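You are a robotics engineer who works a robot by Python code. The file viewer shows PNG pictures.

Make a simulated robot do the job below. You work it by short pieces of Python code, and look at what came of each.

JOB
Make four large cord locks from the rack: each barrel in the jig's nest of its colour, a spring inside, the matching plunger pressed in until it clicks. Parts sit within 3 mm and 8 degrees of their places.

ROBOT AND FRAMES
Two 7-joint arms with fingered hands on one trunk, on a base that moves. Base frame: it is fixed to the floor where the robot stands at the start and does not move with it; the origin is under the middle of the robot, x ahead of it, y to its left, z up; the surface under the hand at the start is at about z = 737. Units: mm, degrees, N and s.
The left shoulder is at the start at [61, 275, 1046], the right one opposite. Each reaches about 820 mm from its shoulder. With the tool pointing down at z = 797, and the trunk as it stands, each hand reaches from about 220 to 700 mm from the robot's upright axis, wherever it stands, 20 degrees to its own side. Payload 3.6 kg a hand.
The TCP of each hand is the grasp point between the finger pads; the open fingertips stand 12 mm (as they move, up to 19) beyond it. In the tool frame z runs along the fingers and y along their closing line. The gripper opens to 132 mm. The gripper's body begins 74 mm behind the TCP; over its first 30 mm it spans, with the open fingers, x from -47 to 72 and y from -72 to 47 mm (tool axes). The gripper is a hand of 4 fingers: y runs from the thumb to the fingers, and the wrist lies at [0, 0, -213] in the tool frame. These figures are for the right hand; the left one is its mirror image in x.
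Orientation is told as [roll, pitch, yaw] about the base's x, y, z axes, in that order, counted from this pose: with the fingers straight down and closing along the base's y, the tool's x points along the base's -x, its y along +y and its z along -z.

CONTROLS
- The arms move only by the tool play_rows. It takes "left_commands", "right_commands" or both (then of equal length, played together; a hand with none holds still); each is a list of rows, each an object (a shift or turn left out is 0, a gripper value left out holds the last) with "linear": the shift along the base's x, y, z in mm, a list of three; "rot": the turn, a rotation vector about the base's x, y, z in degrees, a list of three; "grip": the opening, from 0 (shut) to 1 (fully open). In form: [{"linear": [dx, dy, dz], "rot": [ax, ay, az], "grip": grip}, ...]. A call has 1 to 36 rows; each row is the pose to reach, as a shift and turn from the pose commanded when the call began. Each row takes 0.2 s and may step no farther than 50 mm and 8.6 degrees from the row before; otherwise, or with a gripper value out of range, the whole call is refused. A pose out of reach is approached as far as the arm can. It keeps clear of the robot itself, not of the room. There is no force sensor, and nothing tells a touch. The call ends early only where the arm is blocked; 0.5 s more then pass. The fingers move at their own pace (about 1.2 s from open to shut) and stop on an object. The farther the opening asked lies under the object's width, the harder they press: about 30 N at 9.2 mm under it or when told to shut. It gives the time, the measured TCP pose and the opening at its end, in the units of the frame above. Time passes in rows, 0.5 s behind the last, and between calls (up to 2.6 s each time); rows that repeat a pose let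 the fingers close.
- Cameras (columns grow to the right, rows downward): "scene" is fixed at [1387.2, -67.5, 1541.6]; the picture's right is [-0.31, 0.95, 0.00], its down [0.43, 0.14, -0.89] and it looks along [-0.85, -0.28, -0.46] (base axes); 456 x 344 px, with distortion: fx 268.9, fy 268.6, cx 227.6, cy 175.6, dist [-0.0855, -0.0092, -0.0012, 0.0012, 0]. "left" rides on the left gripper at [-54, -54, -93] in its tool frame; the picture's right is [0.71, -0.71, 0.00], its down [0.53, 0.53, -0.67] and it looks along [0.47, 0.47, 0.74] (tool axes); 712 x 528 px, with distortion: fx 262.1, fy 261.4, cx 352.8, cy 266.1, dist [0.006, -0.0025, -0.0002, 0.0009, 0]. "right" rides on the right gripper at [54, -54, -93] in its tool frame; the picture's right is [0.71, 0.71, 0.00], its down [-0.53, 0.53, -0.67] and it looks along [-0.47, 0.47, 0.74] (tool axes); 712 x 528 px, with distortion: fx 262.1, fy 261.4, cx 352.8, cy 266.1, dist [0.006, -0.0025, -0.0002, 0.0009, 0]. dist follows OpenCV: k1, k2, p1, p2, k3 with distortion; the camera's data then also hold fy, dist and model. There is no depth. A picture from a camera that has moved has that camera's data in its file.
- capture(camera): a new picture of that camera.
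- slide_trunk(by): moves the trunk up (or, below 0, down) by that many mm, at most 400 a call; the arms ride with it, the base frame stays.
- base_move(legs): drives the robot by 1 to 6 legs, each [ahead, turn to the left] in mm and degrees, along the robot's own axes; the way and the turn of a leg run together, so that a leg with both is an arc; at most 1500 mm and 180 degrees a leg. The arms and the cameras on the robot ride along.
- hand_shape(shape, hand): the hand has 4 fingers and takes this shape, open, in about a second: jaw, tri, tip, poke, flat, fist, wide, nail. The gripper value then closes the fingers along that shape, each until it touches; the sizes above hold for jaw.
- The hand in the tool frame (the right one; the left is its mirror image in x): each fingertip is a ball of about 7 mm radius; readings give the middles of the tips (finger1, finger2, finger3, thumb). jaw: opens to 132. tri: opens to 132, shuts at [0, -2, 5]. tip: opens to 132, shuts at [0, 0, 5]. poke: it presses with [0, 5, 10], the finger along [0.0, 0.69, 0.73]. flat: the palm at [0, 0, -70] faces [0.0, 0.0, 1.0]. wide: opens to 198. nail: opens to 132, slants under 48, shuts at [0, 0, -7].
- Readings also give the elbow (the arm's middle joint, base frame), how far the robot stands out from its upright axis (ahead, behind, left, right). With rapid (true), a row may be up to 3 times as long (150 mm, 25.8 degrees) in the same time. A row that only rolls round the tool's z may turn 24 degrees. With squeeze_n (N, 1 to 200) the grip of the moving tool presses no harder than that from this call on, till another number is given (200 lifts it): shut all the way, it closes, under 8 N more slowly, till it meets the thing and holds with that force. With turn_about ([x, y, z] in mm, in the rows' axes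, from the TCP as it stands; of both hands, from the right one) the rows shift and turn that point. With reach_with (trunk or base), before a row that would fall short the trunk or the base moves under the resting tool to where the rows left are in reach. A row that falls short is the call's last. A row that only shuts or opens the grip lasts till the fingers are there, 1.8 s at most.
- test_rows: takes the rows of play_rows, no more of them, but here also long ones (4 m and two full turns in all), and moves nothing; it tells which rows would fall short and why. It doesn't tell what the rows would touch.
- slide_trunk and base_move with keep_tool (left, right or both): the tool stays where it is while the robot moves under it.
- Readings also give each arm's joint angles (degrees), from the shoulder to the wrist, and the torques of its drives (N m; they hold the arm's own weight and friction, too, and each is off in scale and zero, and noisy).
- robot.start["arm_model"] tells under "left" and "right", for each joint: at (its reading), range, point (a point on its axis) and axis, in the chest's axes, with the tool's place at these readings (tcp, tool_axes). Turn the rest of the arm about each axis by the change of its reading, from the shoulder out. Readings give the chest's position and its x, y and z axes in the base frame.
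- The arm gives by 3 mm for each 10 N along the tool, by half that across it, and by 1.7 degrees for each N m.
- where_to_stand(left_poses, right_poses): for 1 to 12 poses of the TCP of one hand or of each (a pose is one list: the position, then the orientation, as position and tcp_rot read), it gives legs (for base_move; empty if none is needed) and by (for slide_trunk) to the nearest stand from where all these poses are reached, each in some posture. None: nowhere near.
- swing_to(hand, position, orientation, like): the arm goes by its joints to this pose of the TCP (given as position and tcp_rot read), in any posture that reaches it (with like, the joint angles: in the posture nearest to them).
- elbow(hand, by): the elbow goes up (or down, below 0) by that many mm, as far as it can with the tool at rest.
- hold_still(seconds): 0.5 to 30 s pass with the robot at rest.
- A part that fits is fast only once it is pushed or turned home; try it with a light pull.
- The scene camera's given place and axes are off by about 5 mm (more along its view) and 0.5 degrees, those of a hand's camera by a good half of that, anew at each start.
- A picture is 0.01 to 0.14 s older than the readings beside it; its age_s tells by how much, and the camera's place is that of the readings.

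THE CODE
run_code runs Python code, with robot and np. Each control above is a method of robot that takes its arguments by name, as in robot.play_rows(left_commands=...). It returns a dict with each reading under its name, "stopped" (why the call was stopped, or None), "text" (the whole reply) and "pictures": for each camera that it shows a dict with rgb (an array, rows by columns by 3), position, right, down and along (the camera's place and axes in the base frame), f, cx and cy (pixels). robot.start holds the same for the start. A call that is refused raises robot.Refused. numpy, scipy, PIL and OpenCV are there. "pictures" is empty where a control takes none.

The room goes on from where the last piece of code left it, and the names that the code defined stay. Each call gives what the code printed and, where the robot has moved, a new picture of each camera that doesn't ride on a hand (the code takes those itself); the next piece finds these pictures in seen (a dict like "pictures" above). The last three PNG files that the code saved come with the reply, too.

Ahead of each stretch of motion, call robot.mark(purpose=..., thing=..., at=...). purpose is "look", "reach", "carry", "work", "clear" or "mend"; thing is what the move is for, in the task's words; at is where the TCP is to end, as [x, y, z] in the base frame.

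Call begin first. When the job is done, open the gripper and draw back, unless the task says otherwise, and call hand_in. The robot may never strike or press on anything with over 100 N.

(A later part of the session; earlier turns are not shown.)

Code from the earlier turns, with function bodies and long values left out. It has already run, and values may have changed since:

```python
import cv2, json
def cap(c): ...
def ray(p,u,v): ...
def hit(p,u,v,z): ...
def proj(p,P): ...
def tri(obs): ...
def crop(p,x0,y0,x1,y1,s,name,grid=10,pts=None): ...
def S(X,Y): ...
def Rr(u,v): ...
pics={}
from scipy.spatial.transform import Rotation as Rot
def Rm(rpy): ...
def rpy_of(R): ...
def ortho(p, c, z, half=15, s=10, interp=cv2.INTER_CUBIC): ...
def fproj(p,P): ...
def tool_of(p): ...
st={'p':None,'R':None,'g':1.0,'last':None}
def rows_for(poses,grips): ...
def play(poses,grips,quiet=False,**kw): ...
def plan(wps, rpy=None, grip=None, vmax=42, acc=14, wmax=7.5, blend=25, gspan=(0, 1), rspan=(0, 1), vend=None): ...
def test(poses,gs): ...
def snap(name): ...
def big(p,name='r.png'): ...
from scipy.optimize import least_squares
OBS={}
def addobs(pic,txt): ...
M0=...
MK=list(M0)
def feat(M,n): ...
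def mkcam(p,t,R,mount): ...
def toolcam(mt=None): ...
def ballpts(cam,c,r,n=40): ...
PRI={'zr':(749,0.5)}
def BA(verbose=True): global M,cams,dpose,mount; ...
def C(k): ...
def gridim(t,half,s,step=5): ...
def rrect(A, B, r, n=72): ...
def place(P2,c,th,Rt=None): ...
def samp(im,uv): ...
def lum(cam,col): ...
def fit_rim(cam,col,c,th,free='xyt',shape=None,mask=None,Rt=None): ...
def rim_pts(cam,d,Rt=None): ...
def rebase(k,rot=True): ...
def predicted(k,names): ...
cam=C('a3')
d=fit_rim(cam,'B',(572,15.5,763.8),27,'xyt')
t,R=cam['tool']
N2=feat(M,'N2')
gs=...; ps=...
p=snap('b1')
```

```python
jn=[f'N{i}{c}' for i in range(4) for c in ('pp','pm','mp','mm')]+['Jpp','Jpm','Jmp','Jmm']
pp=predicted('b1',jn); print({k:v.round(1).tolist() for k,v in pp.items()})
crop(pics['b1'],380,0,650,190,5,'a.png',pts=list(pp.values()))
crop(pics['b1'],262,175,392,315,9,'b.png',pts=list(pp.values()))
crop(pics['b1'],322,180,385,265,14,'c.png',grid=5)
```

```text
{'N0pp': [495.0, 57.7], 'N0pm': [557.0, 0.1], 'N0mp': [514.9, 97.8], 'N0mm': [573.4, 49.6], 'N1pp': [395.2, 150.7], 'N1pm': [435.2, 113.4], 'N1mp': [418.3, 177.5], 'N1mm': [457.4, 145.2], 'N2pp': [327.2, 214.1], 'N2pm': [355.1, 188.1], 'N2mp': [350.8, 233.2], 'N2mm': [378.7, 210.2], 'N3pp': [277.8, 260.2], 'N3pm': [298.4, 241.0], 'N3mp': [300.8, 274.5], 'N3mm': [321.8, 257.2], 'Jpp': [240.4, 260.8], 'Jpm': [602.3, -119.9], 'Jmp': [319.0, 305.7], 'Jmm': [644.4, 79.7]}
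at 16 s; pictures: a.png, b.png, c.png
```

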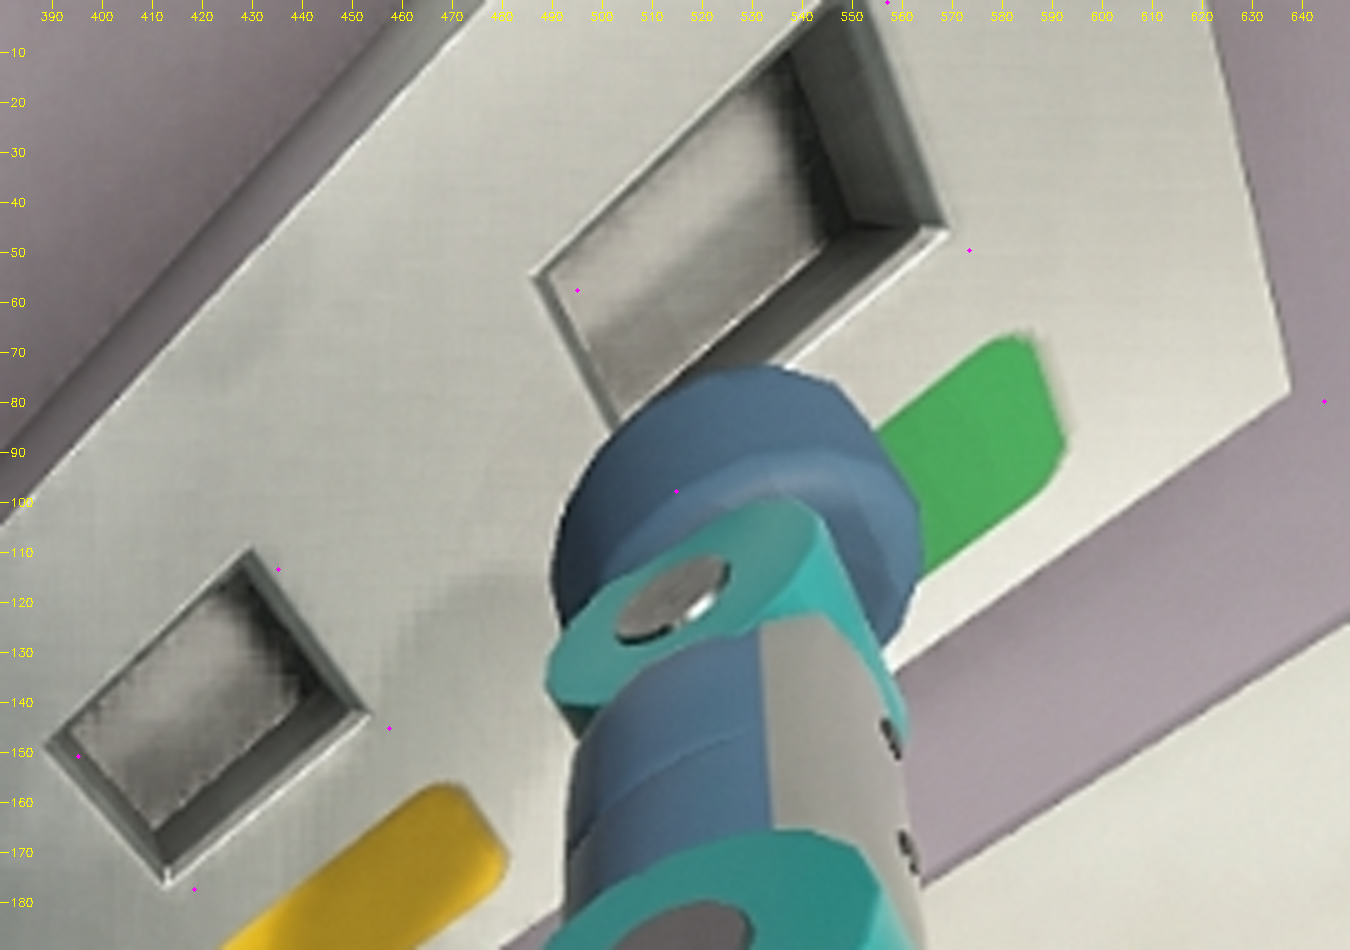

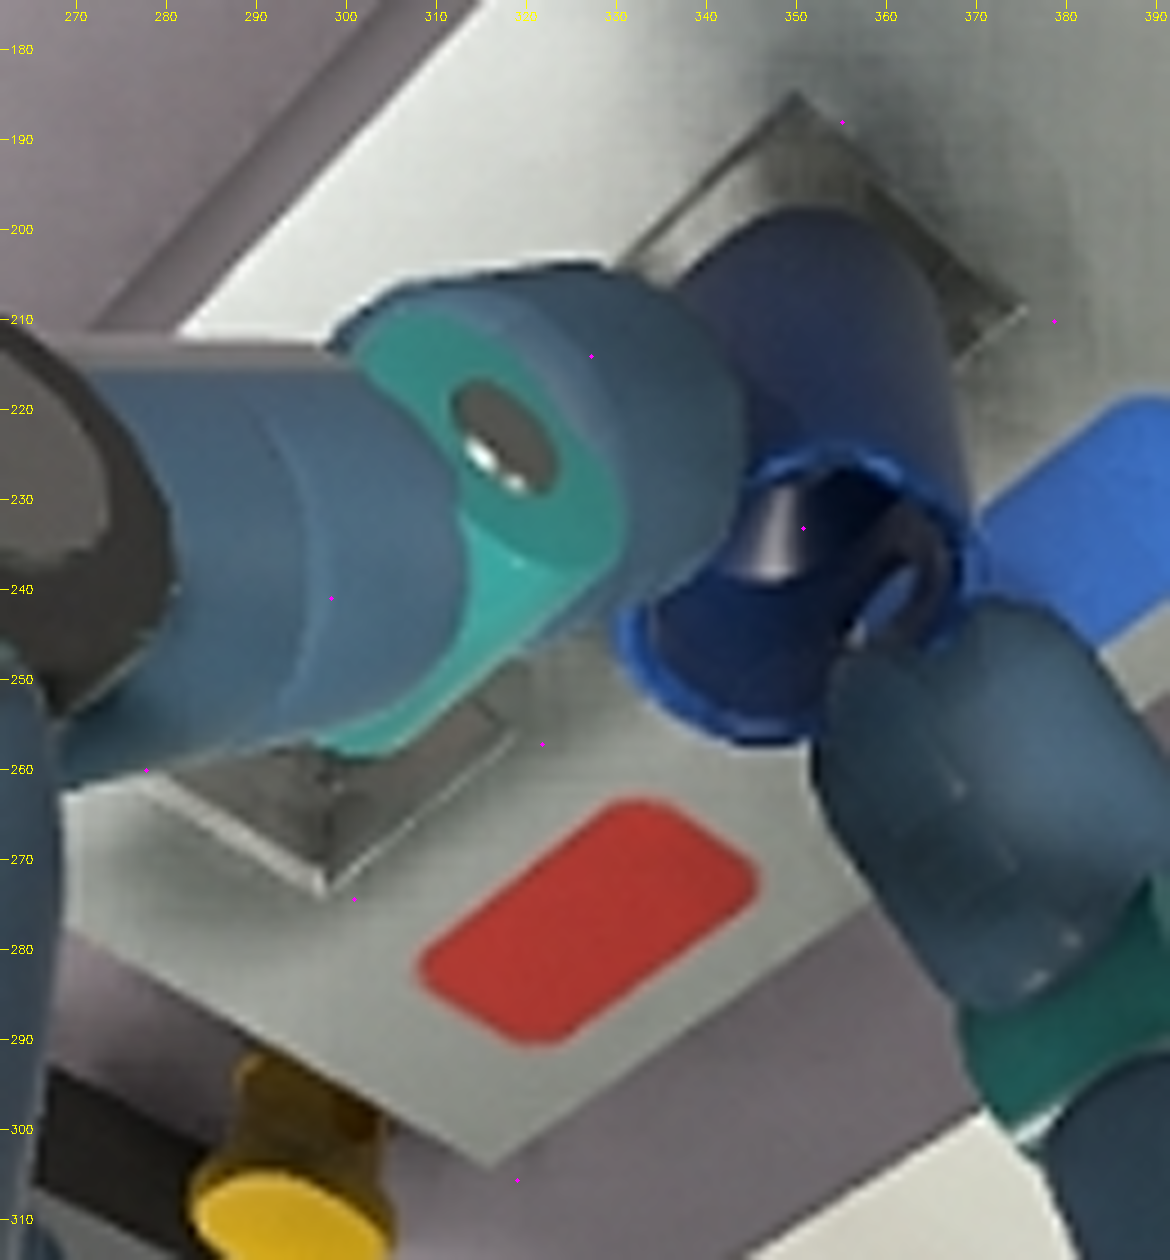

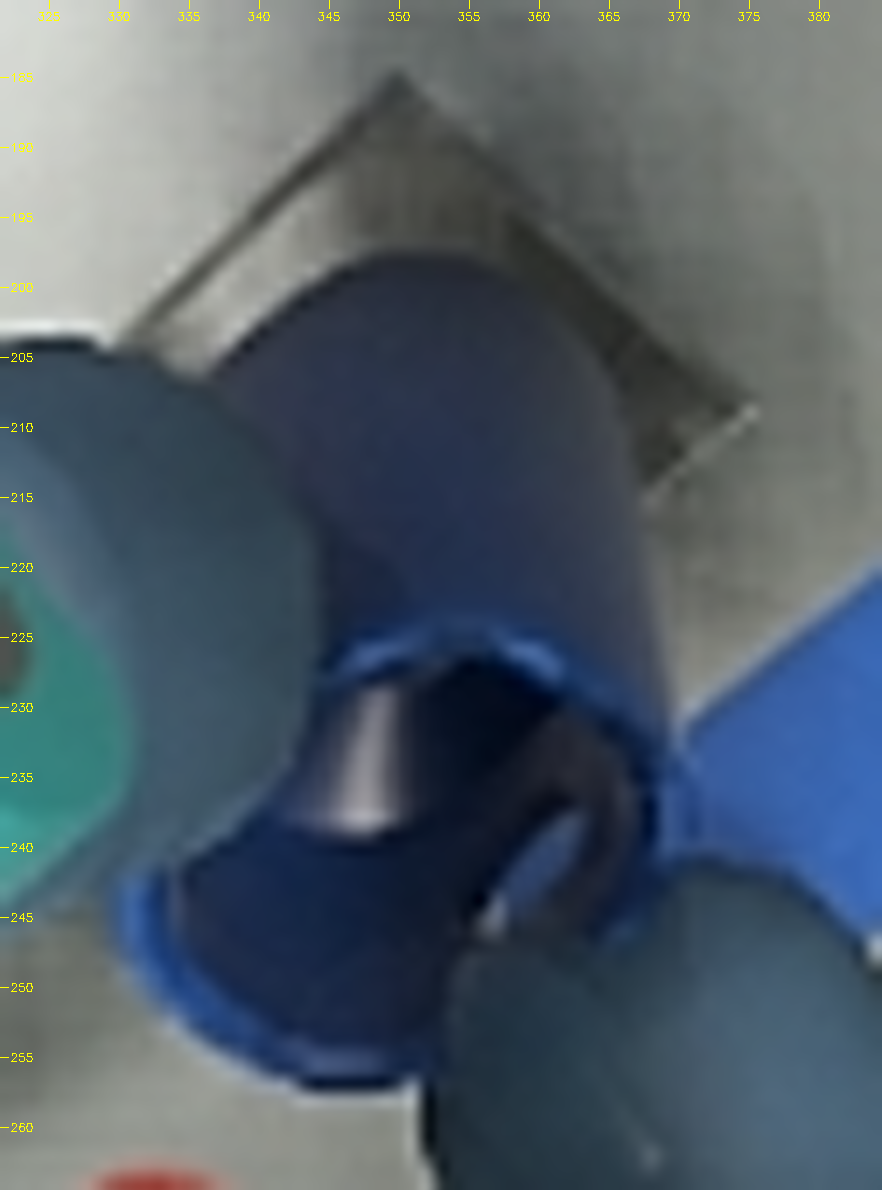

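```python
addobs('b1','''N0pp 485 54.7;N0mm 569.8 45.7;N1pp 387.8 148.7;N1pm 429.8 108.7;N1mm 454.3 142.2;N1mp 413 177.4;N2pm 349.8 184.2;N2mm 376.2 208.7;N3mp 297.3 274.3;N3mm 319.3 256;Jmm 637.8 78;Jmp 315.8 304.3''')
M_old=dict(M)
BA()
def barrel_outline(cam,c,Rt,A=9.85,B=8.0,H=26.7,e=2.5,ch=0.5):
    P,N=rrect(A,B,e,96)
    rings=[np.c_[P-N*0.2,np.zeros(96)],np.c_[P,np.full(96,-0.3)],np.c_[P,np.full(96,-H+ch)],np.c_[P-N*ch,np.full(96,-H)]]
    uv=fproj(cam,np.vstack(rings)@Rt.T+c).astype(np.float32)
    return cv2.convexHull(uv)
def Rpart(th,tx=0,ty=0): return Rot.from_rotvec([tx,ty,0],degrees=True).as_matrix()@Rot.from_euler('z',th,degrees=True).as_matrix()
def fit_barrel(cam,sil,near,c0,th0,H=26.7,pri=(3,3,10,3,8,8),ch=0.5):
    def res(x):
        Rt=Rpart(*x[3:]); h=barrel_outline(cam,x[:3],Rt,H=H,ch=ch)
        out=[cv2.pointPolygonTest(h,(float(u),float(v)),True)/0.3 for u,v in sil]
        P,N=rrect(9.65,7.8,2.5,96); h2=cv2.convexHull(fproj(cam,np.c_[P,np.zeros(96)]@Rt.T+x[:3]).astype(np.float32))
        out+=[cv2.pointPolygonTest(h2,(float(u),float(v)),True)/0.3 for u,v in near]
        return np.r_[out,(x-x0)/np.array(pri)]
    x0=np.r_[c0,th0,0,0]
    s=least_squares(lambda d:res(x0+d-1000),np.full(6,1000.),diff_step=3e-5,x_scale=[1,1,1,3,3,3]); x=x0+s.x-1000
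    sd=np.sqrt(np.diag(np.linalg.inv(s.jac.T@s.jac)))
    bot=x[:3]+Rpart(*x[3:])@[0,0,-H]
    print('top',x[:3],'th,tx,ty',x[3:],'sd',sd,'bottom',bot,'rms px',(0.3*np.sqrt((s.fun[:-6]**2).mean())).round(2))
    return x,bot
cam=C('b1'); t,R=cam['tool']; print('tool',t,rpy_of(R)); print('N2',feat(M,'N2'))
sil=[(337.2,205.8),(341.5,201.6),(345.8,198.5),(350.8,197.4),(355.8,198.2),(360.8,201.3),(364.4,205.6),(367.2,213.8),(368.6,223.8),(369.7,230.9),(329.5,243.8),(330.4,248.1),(333.6,252.4),(338.6,255.8),(346.5,257.6),(350.8,257.4),(372,237.4)]
near=[(354.4,224.1),(347,226),(361,225.8)]
x,bot=fit_barrel(cam,sil,near,t+[0,0,-7],87.8)
print('top in tool',R.T@(x[:3]-t),'bottom in tool',R.T@(bot-t))
crop(pics['b1'],322,180,385,265,14,'c.png',grid=5,pts=barrel_outline(cam,x[:3],Rpart(*x[3:]))[:,0])
```

```text
{'xr': 647.66, 'yr': 38.81, 'tr': -1.78, 'zr': 749.15, 'pr': 48.09, 'aB': -40.04, 'aP': 39.95, 'wBa': 18.84, 'wBb': 22.25, 'wPa': 14.48, 'wPb': 17.65, 'A0': -60.11, 'A1': 59.83, 'Bh': 96.0, 'xj': 621.99, 'yj': -196.01, 'tj': -1.81, 'zj': 756.86, 'pj': 48.03, 'wNa': 19.61, 'wNb': 23.09, 'JA0': -39.88, 'JA1': 25.85, 'JB': 99.77}
mount [-1.91  2.31  3.13 -0.53 -0.12 -0.33] sd [0.58 0.56 0.69 0.07 0.08 0.13]
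t1 dpose [-0.28 -0.05 -0.02 -0.01  0.05  0.01] rms 0.23 []
a1 dpose [ 0.48  0.35  0.12  0.04 -0.    0.01] rms 0.26 []
start dpose [ 0.67  0.53  0.66 -0.01 -0.03 -0.05] rms 0.45 [('B3pp', array([-2.2,  0.9])), ('Kpm', array([-1.2,  0.8])), ('N2mp', array([0.9, 0.2]))]
a2 dpose [ 0.19 -0.1  -0.43  0.01  0.01  0.05] rms 0.19 []
b1 dpose [-0.52 -0.27  0.08 -0.01  0.01  0.  ] rms 0.34 [('N0pp', array([0.9, 0. ]))]
tool [ 623.13 -174.02  794.28] [ 0.38 -0.14 87.76]
N2 [ 622.75 -172.01  756.86]
top [ 623.05 -174.04  787.38] th,tx,ty [86.71  3.72  0.38] sd [0.19 0.2  0.36 1.36 0.29 0.29] bottom [ 622.87 -172.31  760.74] rms px 0.29
top in tool [0.04 0.04 6.9 ] bottom in tool [-1.62  0.1  33.54]
at 16 s; pictures: c.png
```

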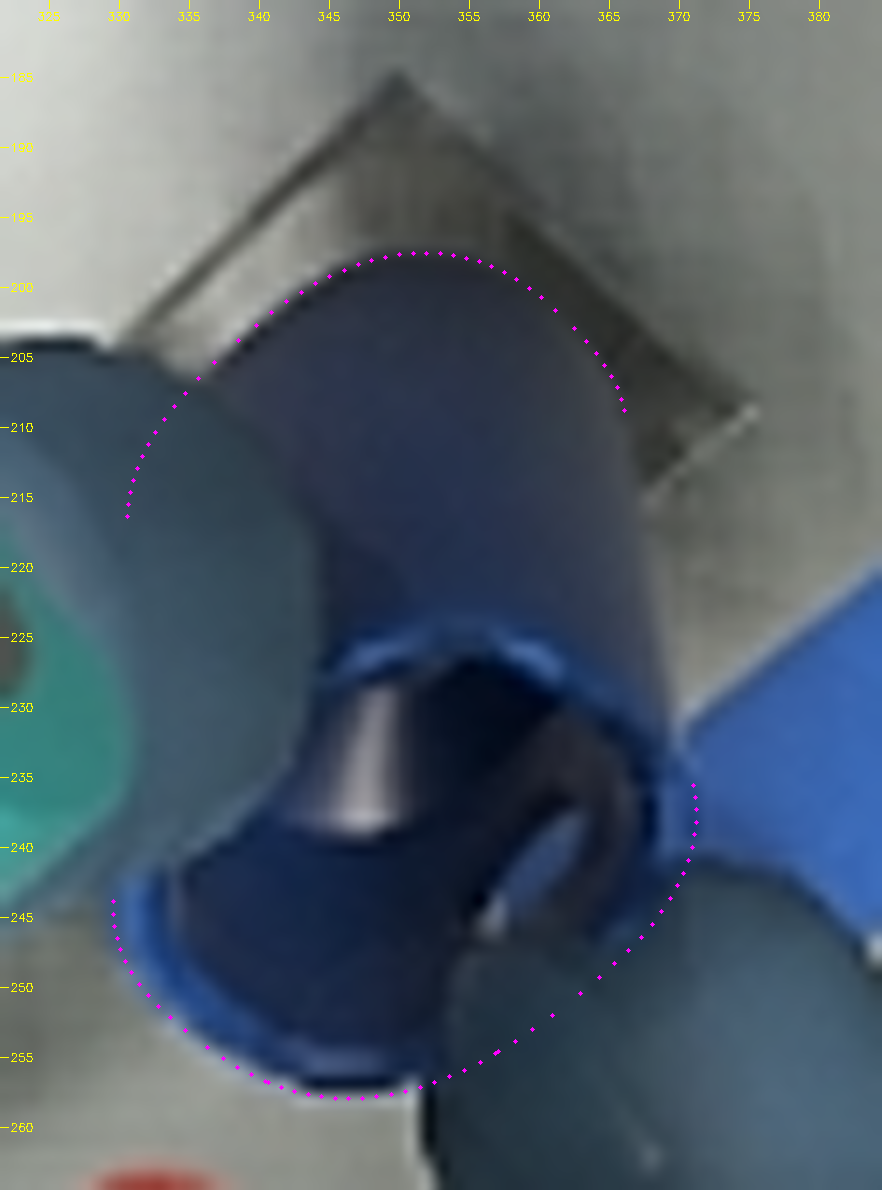

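```python
cam=C('b1')
for nm,uv,n in [('N0 floor mm',(550,44.3),'N0mm'),('N0 throat mm',(563.7,44.2),'N0mm'),('N1 floor mp',(409.7,166.3),'N1mp'),('N1 throat mp',(412.4,173),'N1mp')]:
    print(nm,feat(M,n))
    for z in (756,755,750,748,746,744,742): print('   ',hit(cam,*uv,z))
```

```text
N0 floor mm [ 609.55 -279.24  756.86]
    [ 614.95 -274.76  756.  ]
    [ 614.49 -275.12  755.  ]
    [ 612.2  -276.94  750.  ]
    [ 611.29 -277.67  748.  ]
    [ 610.37 -278.39  746.  ]
    [ 609.46 -279.12  744.  ]
    [ 608.54 -279.85  742.  ]
N0 throat mm [ 609.55 -279.24  756.86]
    [ 611.23 -278.26  756.  ]
    [ 610.75 -278.65  755.  ]
    [ 608.32 -280.61  750.  ]
    [ 607.34 -281.39  748.  ]
    [ 606.37 -282.17  746.  ]
    [ 605.4  -282.95  744.  ]
    [ 604.42 -283.74  742.  ]
N1 floor mp [ 611.8  -208.16  756.86]
    [ 616.96 -210.42  756.  ]
    [ 616.52 -210.28  755.  ]
    [ 614.32 -209.58  750.  ]
    [ 613.43 -209.3   748.  ]
    [ 612.55 -209.02  746.  ]
    [ 611.67 -208.74  744.  ]
    [ 610.78 -208.46  742.  ]
N1 throat mp [ 611.8  -208.16  756.86]
    [ 613.3  -209.22  756.  ]
    [ 612.83 -209.07  755.  ]
    [ 610.48 -208.32  750.  ]
    [ 609.54 -208.02  748.  ]
    [ 608.6  -207.72  746.  ]
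    [ 607.66 -207.42  744.  ]
    [ 606.71 -207.12  742.  ]
at 16 s; pictures: none, as the robot has not moved
```

```python
rebase('b1',rot=False)
R_=st['R']
robot.mark(purpose="carry",thing="blue barrel",at=[622.8,-172.4,780.3])
ps=[(np.array(q),R_) for q in ([623.0,-173.75,791],[622.95,-173.5,787],[622.9,-172.9,783],[622.8,-172.4,780.3])]
r=play(ps,[0]*4)
p=snap('b2')
crop(p,290,170,420,300,8,'a.png')
```

```text
t 16.6 n 4 stopped None | cmd [ 622.8 -172.4  780.3] [ 0.   0.  87.8] | read [622.5, -171.2, 782.8] [0.4, -0.2, 87.8] w 13.5
   tips [[75.6, 0.0, 4.8], [0.0, 11.8, 4.3], [-78.1, 0.8, 3.2], [0.5, -12.2, 5.0]] q [49.2, 112.6, -67.3, 117.7, 100.5, -61.2, -114.7] tq [3.31, 8.6, 4.47, -0.38, -0.02, -0.24, 0.02]
    ["right joints allow a turn about the tool's z of: [280.0, -50.0]"]
b2 tool from cam [ 621.86 -172.21  780.51] [ 0.37 -0.06 87.76]
at 17 s; pictures: scene, a.png
```

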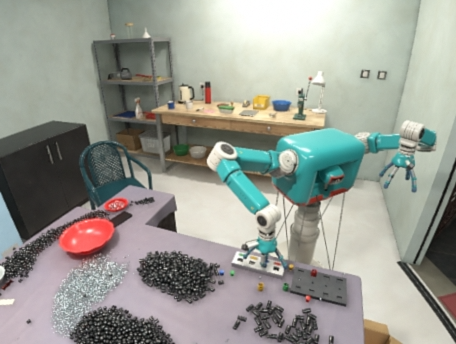

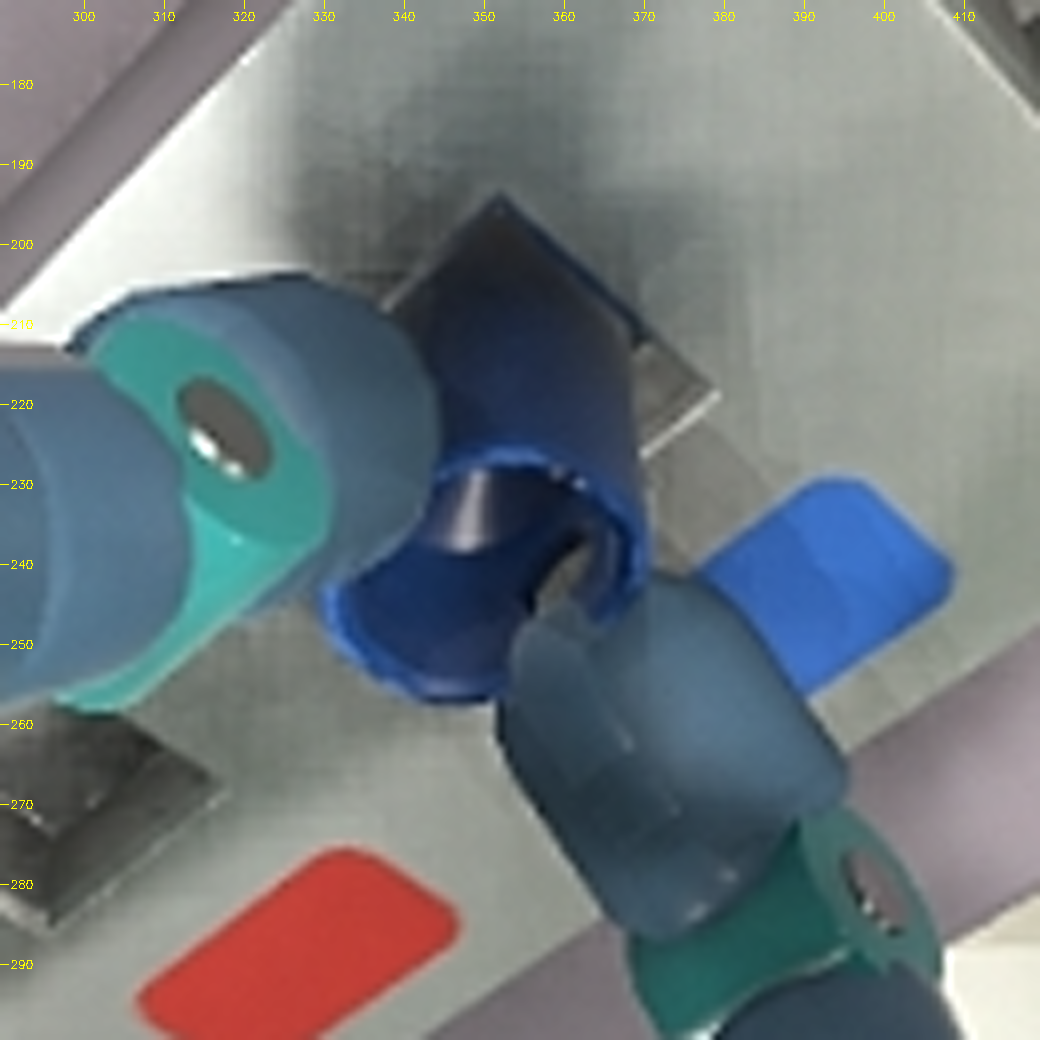

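```python
robot.mark(purpose="clear",thing="blue barrel",at=[622.8,-172.4,805])
r=play([(st['p'].copy(),st['R'])],[28/132])
robot.mark(purpose="reach",thing="red barrel",at=[606.5,16.3,770])
ps,gs=plan([[622.8,-172.4,815],[606.5,16.3,815],[606.5,16.3,795]],[0,0,88],grip=28/132,blend=[18,14],acc=12,vend=9)
r=play(ps,gs)
p=snap('c1'); big(p)
d=fit_rim(C('c1'),'R',(606.5,16,771.2),88,'xyt'); print(d)
crop(p,300,170,410,280,9,'a.png',pts=rim_pts(C('c1'),d))
```

```text
t 18.0 n 1 stopped None | cmd [ 622.8 -172.4  780.3] [ 0.   0.  87.8] | read [623.2, -172.5, 783.3] [0.5, -0.2, 87.7] w 28.4
   tips [[95.5, 0.3, -8.2], [0.2, 19.6, 5.3], [-95.1, 0.0, -7.9], [0.0, -21.0, 5.1]] q [49.2, 112.6, -67.3, 117.6, 100.5, -61.2, -114.8] tq [3.96, 8.6, 4.87, -0.76, 0.03, -0.04, 0.0]
    ["right joints allow a turn about the tool's z of: [280.0, -50.0]"]
t 20.4 n 10 stopped None | cmd [606.5  16.3 795. ] [ 0.  0. 88.] | read [606.6, 17.5, 796.2] [0.2, -0.2, 88.2] w 28.7
   tips [[95.5, 0.3, -8.2], [0.1, 21.1, 5.0], [-96.2, 0.1, -9.5], [0.0, -21.0, 5.1]] q [67.6, 81.4, -64.4, 109.4, 91.6, -82.1, -90.2] tq [8.48, 5.71, 5.52, -0.17, -0.07, 0.03, -0.05]
    ["right joints allow a turn about the tool's z of: [260.0, -80.0]"]
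c1 tool from cam [606.38  16.49 795.45] [ 0.05 -0.11 88.15]
{'x': 607.16, 'y': 15.27, 'z': 771.2, 't': 87.79, 'A': 9.65, 'B': 7.8, 'e': 2.5, 'w': 1.05, 'score': 12.33}
at 20 s; pictures: scene, r.png, a.png
```

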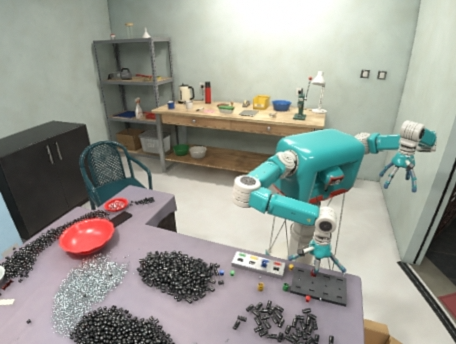

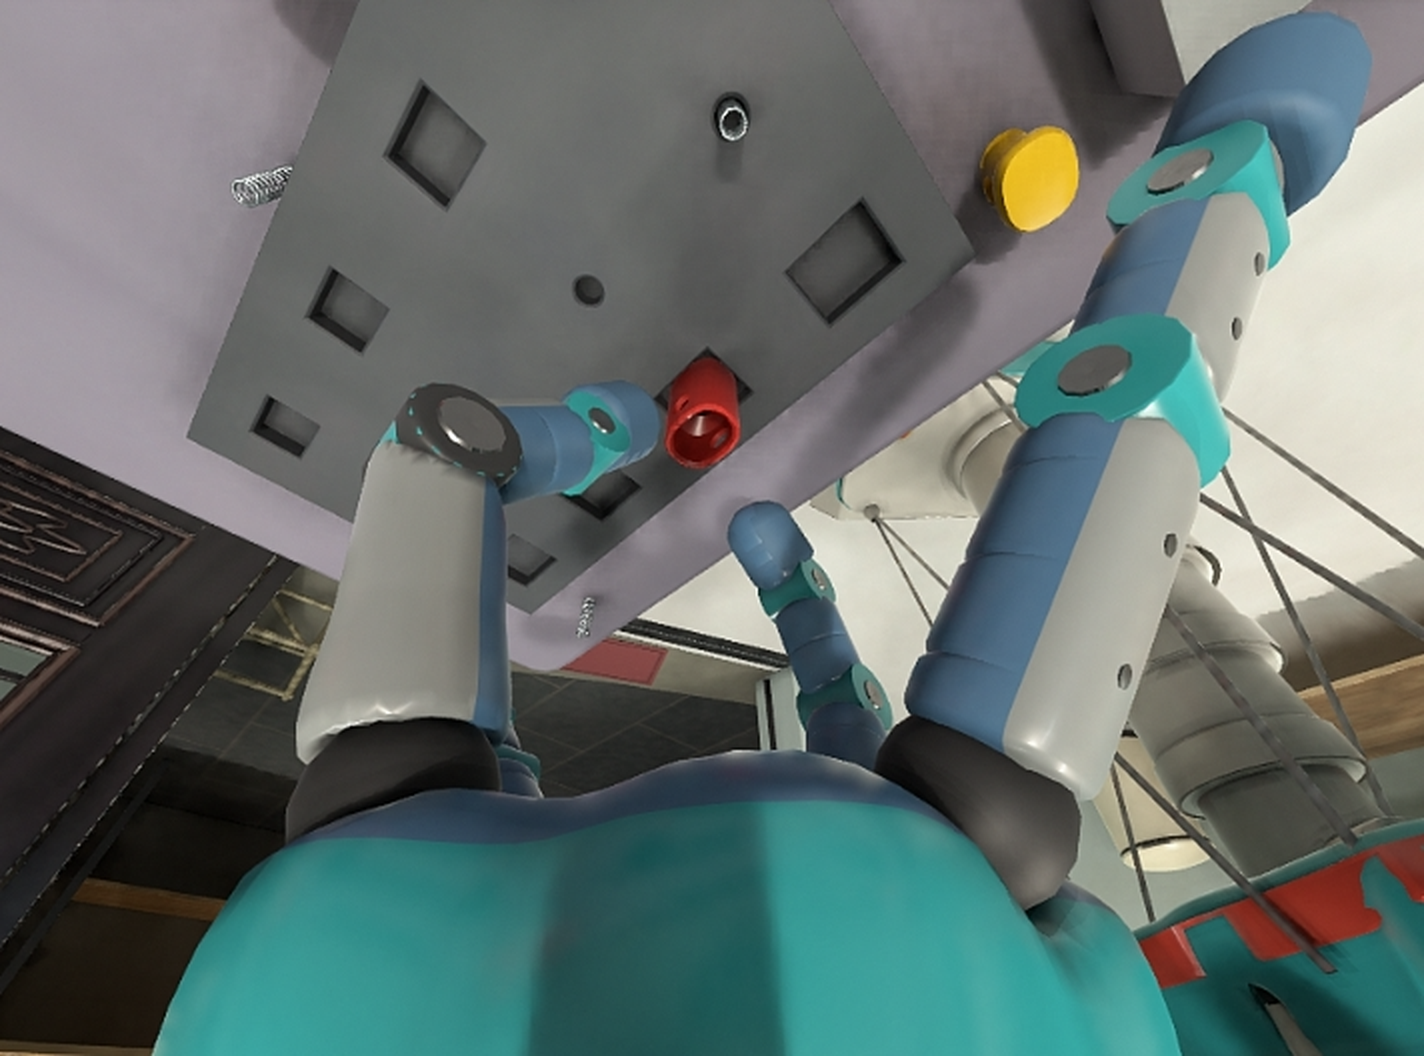

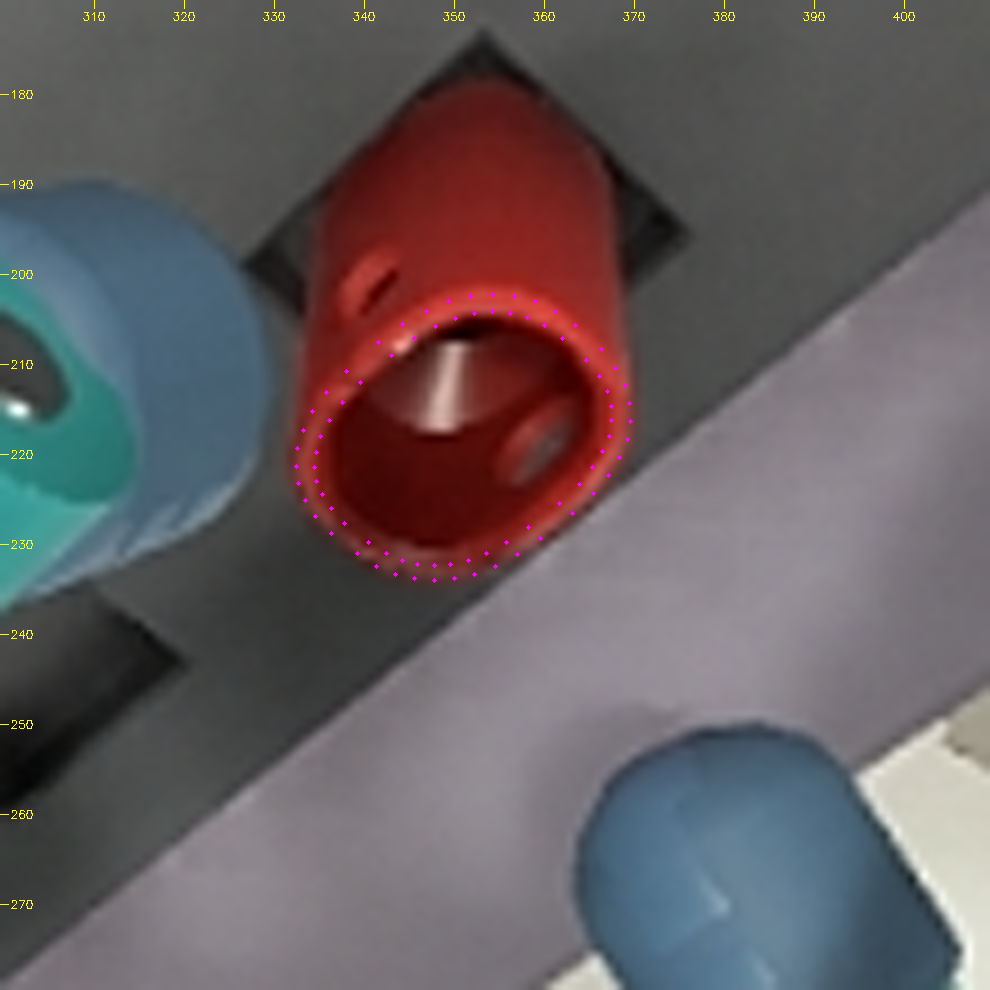

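```python
rebase('c1',rot=False)
robot.mark(purpose="reach",thing="red barrel",at=[607.1,15.3,769.7])
ps,gs=plan([[607.1,15.3,769.7]],[0,0,88],grip=24/132,acc=7)
ps.append(ps[-1]); gs.append(0.0)
r=play(ps,gs,squeeze_n=5)
p=snap('c2')
crop(p,290,180,420,310,6,'a.png')
robot.mark(purpose="carry",thing="red barrel",at=[624.3,-124,773])
R_=st['R']
r=play([(np.array([607.1,15.3,z]),R_) for z in (774,781,788)],[0]*3)
p=snap('c3')
crop(p,290,180,420,310,6,'b.png')
```

```text
t 22.5 n 5 stopped None | cmd [607.1  15.3 769.7] [ 0.  0. 88.] | read [607.0, 14.7, 771.6] [0.2, -0.2, 88.2] w 13.3
   tips [[86.6, 0.5, -1.5], [0.5, 13.9, 5.4], [-90.1, -0.3, -4.0], [0.5, -12.0, 5.1]] q [64.9, 80.4, -65.4, 109.0, 89.0, -79.4, -90.2] tq [8.77, 6.03, 5.7, 0.3, 0.0, -0.06, -0.01]
    ["right joints allow a turn about the tool's z of: [260.0, -80.0]"]
c2 tool from cam [606.75  15.01 770.14] [ 0.08 -0.18 88.25]
t 23.5 n 3 stopped None | cmd [607.1  15.3 788. ] [ 0.  0. 88.] | read [606.9, 13.2, 790.9] [0.2, -0.2, 88.2] w 10.9
   tips [[83.5, -0.3, 0.2], [-0.5, 13.2, 5.6], [-79.0, -0.2, 1.4], [0.5, -12.0, 5.1]] q [66.4, 81.4, -64.3, 109.4, 90.8, -81.4, -90.3] tq [9.35, 6.34, 5.9, 0.25, 0.02, -0.11, 0.03]
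    ["right joints allow a turn about the tool's z of: [260.0, -80.0]"]
c3 tool from cam [607.21  15.   789.26] [ 0.17 -0.1  88.24]
at 24 s; pictures: scene, a.png, b.png
```

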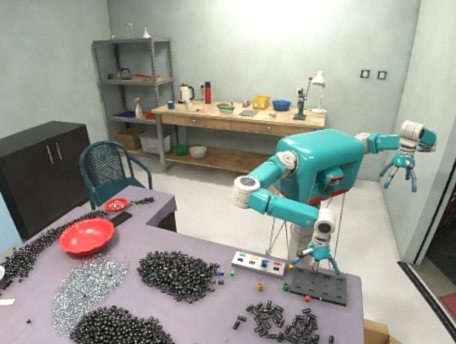

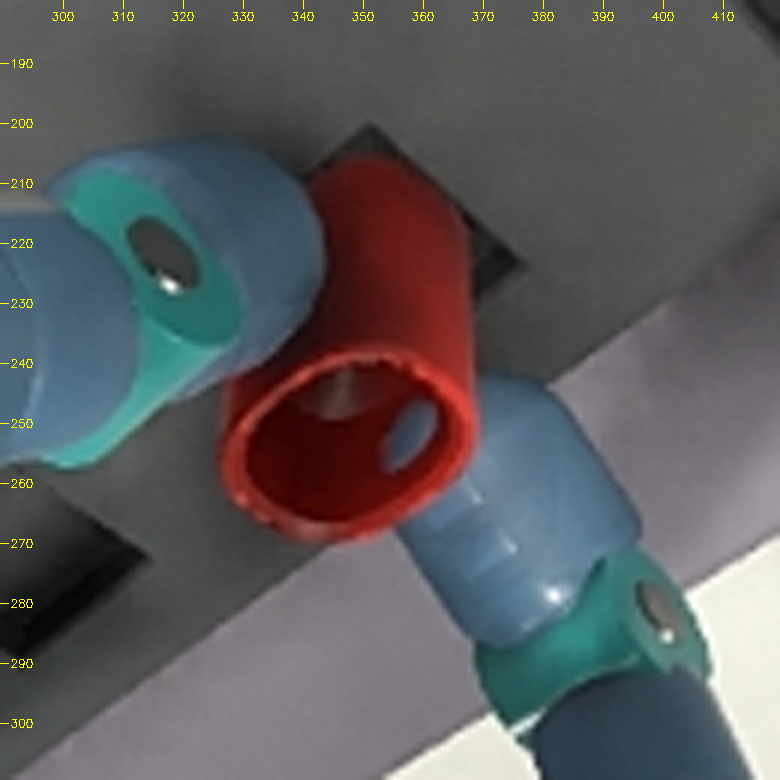

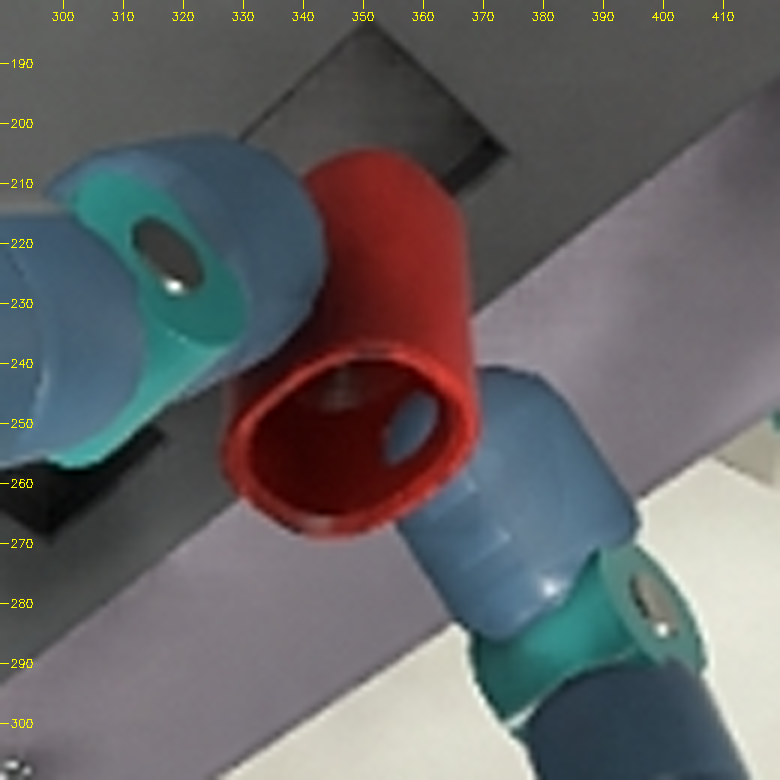

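```python
N3=feat(M,'N3'); print(N3)
ps,gs=plan([[609,0,803],[N3[0]-0.3,N3[1]-0.5,803],[N3[0]-0.3,N3[1]-0.5,792]],[0,0,88.1],blend=[10,10],acc=12,vend=8)
r=play(ps,gs)
p=snap('d1')
pp=predicted('d1',jn); print({k:v.round(1).tolist() for k,v in pp.items()})
crop(p,380,0,650,190,5,'a.png',pts=list(pp.values()))
crop(p,315,175,390,280,11,'c.png',grid=5,pts=list(pp.values()))
```

```text
[ 624.27 -124.    756.86]
t 25.6 n 8 stopped None | cmd [ 623.97 -124.5   792.  ] [ 0.   0.  88.1] | read [624.3, -125.3, 794.4] [0.2, -0.2, 88.2] w 10.9
   tips [[83.5, -0.3, 0.2], [-0.5, 13.2, 5.6], [-79.0, -0.2, 1.4], [0.5, -12.0, 5.1]] q [54.3, 106.2, -64.2, 116.9, 98.4, -68.6, -108.0] tq [4.56, 7.32, 5.21, -0.92, -0.06, -0.12, -0.05]
    ["right joints allow a turn about the tool's z of: [280.0, -60.0]"]
d1 tool from cam [ 623.67 -123.92  792.76] [-0.03 -0.19 88.21]
{'N0pp': [654.4, -101.4], 'N0pm': [755.5, -192.3], 'N0mp': [665.0, -29.8], 'N0mm': [761.5, -108.2], 'N1pp': [493.0, 49.4], 'N1pm': [561.1, -14.6], 'N1mp': [514.5, 93.9], 'N1mm': [578.6, 41.1], 'N2pp': [391.0, 145.5], 'N2pm': [434.6, 104.4], 'N2mp': [416.2, 175.1], 'N2mm': [458.7, 140.0], 'N3pp': [322.1, 210.6], 'N3pm': [352.2, 182.1], 'N3mp': [347.7, 231.6], 'N3mm': [377.9, 206.7], 'Jpp': [280.2, 210.5], 'Jpm': [746.7, -243.8], 'Jmp': [362.8, 272.2], 'Jmm': [828.5, -50.7]}
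at 26 s; pictures: scene, a.png, c.png
```

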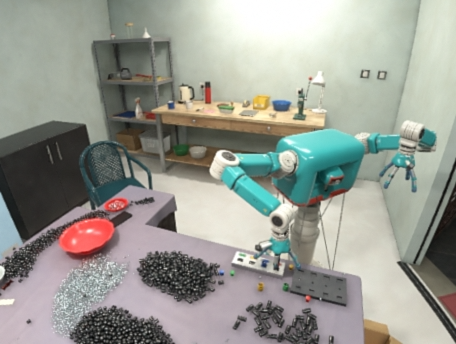

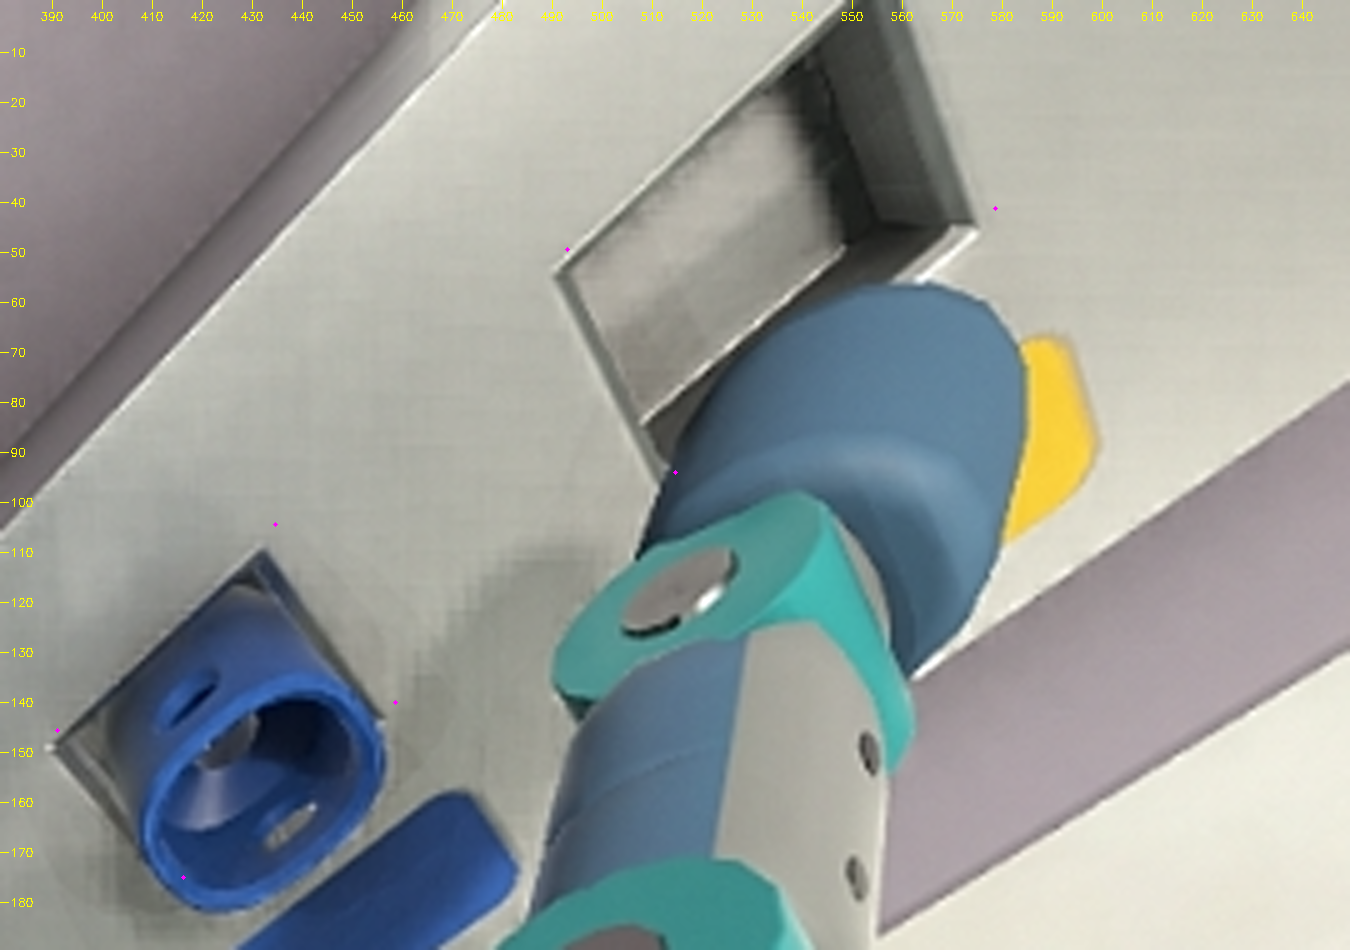

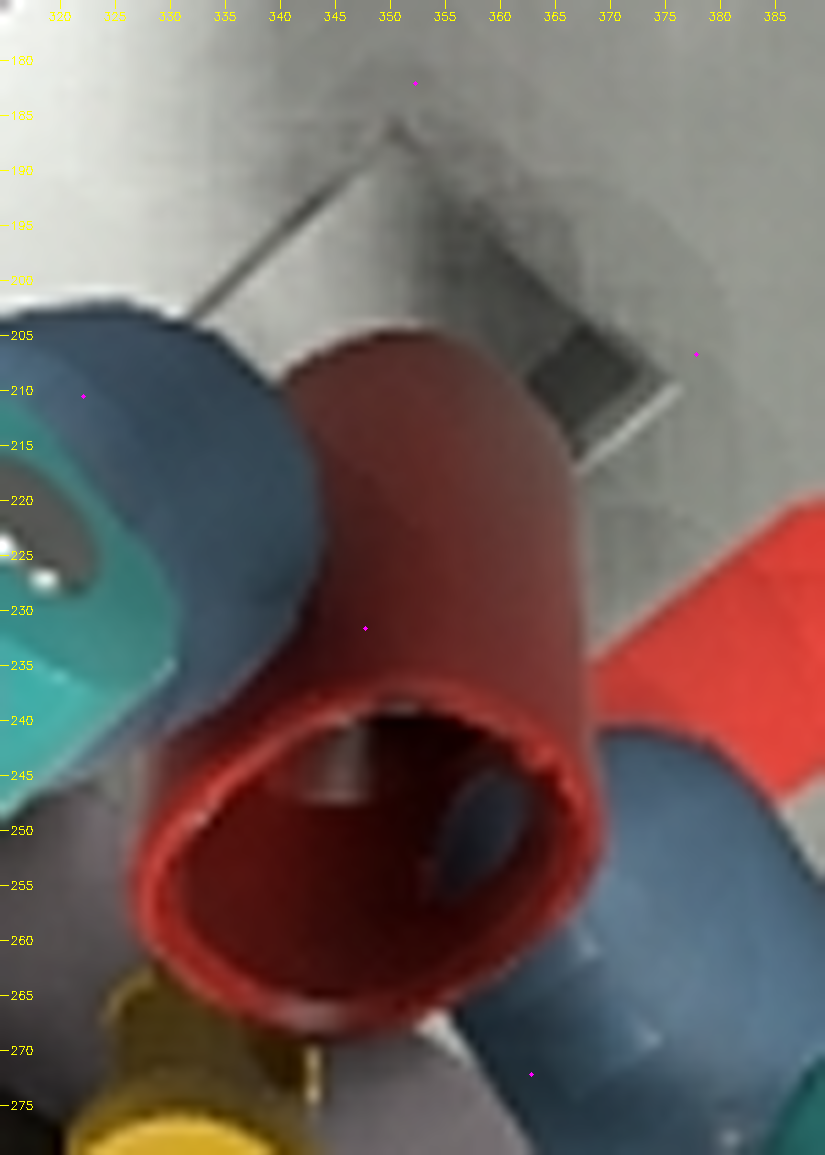

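```python
import inspect
SIGP=0.8
def BA(verbose=True,last=3):
    global M,mount,cams,dpose
    names=list(OBS); T={k:tool_of(pics[k]) for k in names}
    def unpack(x):
        M=dict(zip(MK,map(float,x[:len(MK)]))); mt=x[len(MK):len(MK)+6]; dp=x[len(MK)+6:].reshape(-1,6)
        cs={k:mkcam(pics[k],T[k][0]+d[:3],Rot.from_rotvec(d[3:],degrees=True).as_matrix()@T[k][1],mt) for k,d in zip(names,dp)}
        return M,mt,dp,cs
    def res(x):
        M,mt,dp,cs=unpack(x); out=[(mt[:3]-[-1.7,2.0,3.0])/1.0,mt[3:]/0.3,[(M[k]-v[0])/v[1] for k,v in PRI.items()]]
        for k,d in zip(names,dp):
            f=1.5 if k=='start' else 1
            out+= [d[:3]/(SIGP*f),d[3:]/0.1]
            P=np.array([feat(M,o[0]) for o in OBS[k]]); e=(fproj(cs[k],P)-np.array([o[1:] for o in OBS[k]]))/0.4
            if k=='start': e=e*np.array([[0.3 if o[0][0]=='N' else 1] for o in OBS[k]])
            out.append(e.ravel())
        return np.concatenate(out)
    x0=np.r_[[M0[k] for k in MK],np.zeros(6+6*len(names))]
    s=least_squares(res,x0,loss='soft_l1',f_scale=2)
    M,mount,dp,cams=unpack(s.x); dpose=dict(zip(names,dp)); sd=np.sqrt(np.diag(np.linalg.pinv(s.jac.T@s.jac)))
    if verbose:
        print({k:round(v,2) for k,v in M.items()}); print('mount',mount,'sd',sd[len(MK):len(MK)+6])
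        for k in names[-last:]:
            e=fproj(cams[k],np.array([feat(M,o[0]) for o in OBS[k]]))-np.array([o[1:] for o in OBS[k]])
            print(k,'dpose',dpose[k],'rms',np.sqrt((e**2).mean()).round(2),[(o[0],x.round(1)) for o,x in zip(OBS[k],e) if abs(x).max()>0.9])
addobs('d1','N2pp 388.3 149;N2pm 432 108.5;N2mm 457.6 143.5;N1pp 488.8 53.8;N1mm 575.7 45.3;N3pm 350.3 184.6;N3mm 376.8 209.4')
BA(last=7)
cam=C('d1'); t,R=cam['tool']; print('tool',t,rpy_of(R)); print('N3',feat(M,'N3'))
sil=[(340.4,208.9),(345.4,205.6),(351.3,204.3),(357.2,205.9),(362.7,210.7),(366.3,216.8),(367.5,227.2),(368.3,238.1),(369.7,250),(367.2,256.8),(361.8,262.2),(354.5,266.8),(345,268.9),(336.3,267.2),(330,262.7),(326.3,255.4),(327.7,245.4)]
x,bot=fit_barrel(cam,sil,[(351.8,236.3)],t+[0,0,0.4],88)
print('top in tool',R.T@(x[:3]-t),'bottom in tool',R.T@(bot-t))
print('blue',fit_rim(cam,'B',feat(M,'N2')+[0,0,16.8],88,'xyzt'),feat(M,'N2'))
```

```text
{'xr': 647.41, 'yr': 38.85, 'tr': -1.87, 'zr': 749.03, 'pr': 48.07, 'aB': -40.03, 'aP': 39.95, 'wBa': 18.83, 'wBb': 22.25, 'wPa': 14.48, 'wPb': 17.64, 'A0': -60.1, 'A1': 59.82, 'Bh': 95.97, 'xj': 621.52, 'yj': -195.79, 'tj': -1.86, 'zj': 757.32, 'pj': 48.06, 'wNa': 19.88, 'wNb': 23.38, 'JA0': -39.87, 'JA1': 25.53, 'JB': 99.86}
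mount [-1.59  2.61  3.12 -0.53 -0.13 -0.24] sd [0.65 0.66 0.66 0.08 0.08 0.16]
t1 dpose [-0.28 -0.02 -0.13 -0.01  0.02  0.01] rms 0.23 []
a1 dpose [ 0.44  0.71 -0.01  0.03  0.02  0.  ] rms 0.25 []
start dpose [ 0.32  0.53  0.4  -0.   -0.   -0.04] rms 0.5 [('B3pp', array([-2.2,  0.9])), ('Kpm', array([-1.2,  0.8])), ('N0pp', array([-0.,  1.])), ('N1pp', array([0.2, 1.2])), ('N2mp', array([1.1, 0.5])), ('N3mp', array([1. , 0.6]))]
a2 dpose [ 0.23 -0.03 -0.65  0.01  0.    0.06] rms 0.19 []
b1 dpose [-0.72  0.09  0.64 -0.01  0.01  0.05] rms 0.3 []
d1 dpose [ 0.14 -1.13 -0.11  0.   -0.01 -0.06] rms 0.37 [('N2mm', array([-0.9, -0.1]))]
tool [ 623.81 -125.05  792.65] [-0.04 -0.2  88.14]
N3 [ 623.87 -123.74  757.32]
top [ 623.74 -124.03  793.37] th,tx,ty [88.52  0.74 -0.53] sd [0.21 0.23 0.34 1.35 0.37 0.37] bottom [ 623.99 -123.69  766.68] rms px 0.24
top in tool [-1.02  0.1  -0.72] bottom in tool [-1.28 -0.12 25.98]
blue {'x': 621.36, 'y': -172.41, 'z': 772.12, 't': 86.48, 'A': 9.65, 'B': 7.8, 'e': 2.5, 'w': 1.05, 'score': 12.78} [ 622.3  -171.77  757.32]
at 26 s; pictures: none, as the robot has not moved
```

```python
rebase('d1',rot=False)
robot.mark(purpose="carry",thing="red barrel",at=[623.8,-125.1,773])
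R_=st['R']
r=play([(np.array([623.75,-125.1,z]),R_) for z in (788.5,783,777.5,773)],[0]*4)
p=snap('d2')
crop(p,290,170,420,300,7,'a.png')
# where the other barrels stand, from the pictures so far
crop(pics['b1'],100,25,205,120,9,'b.png')
crop(pics['b1'],115,195,200,270,11,'c.png')
```

```text
t 26.8 n 4 stopped None | cmd [ 623.75 -125.1   773.  ] [ 0.   0.  88.1] | read [622.9, -124.8, 775.6] [0.1, -0.2, 88.2] w 10.7
   tips [[83.5, -0.3, 0.2], [-0.3, 12.4, 6.4], [-79.0, -0.2, 1.4], [0.5, -12.0, 5.1]] q [52.6, 104.6, -65.2, 116.5, 96.2, -66.3, -107.2] tq [4.26, 6.74, 4.42, -0.07, 0.1, -0.05, 0.05]
    ["right joints allow a turn about the tool's z of: [280.0, -60.0]"]
d2 tool from cam [ 624.48 -125.18  774.28] [ 0.07 -0.11 88.24]
at 27 s; pictures: scene, a.png, b.png, c.png
```

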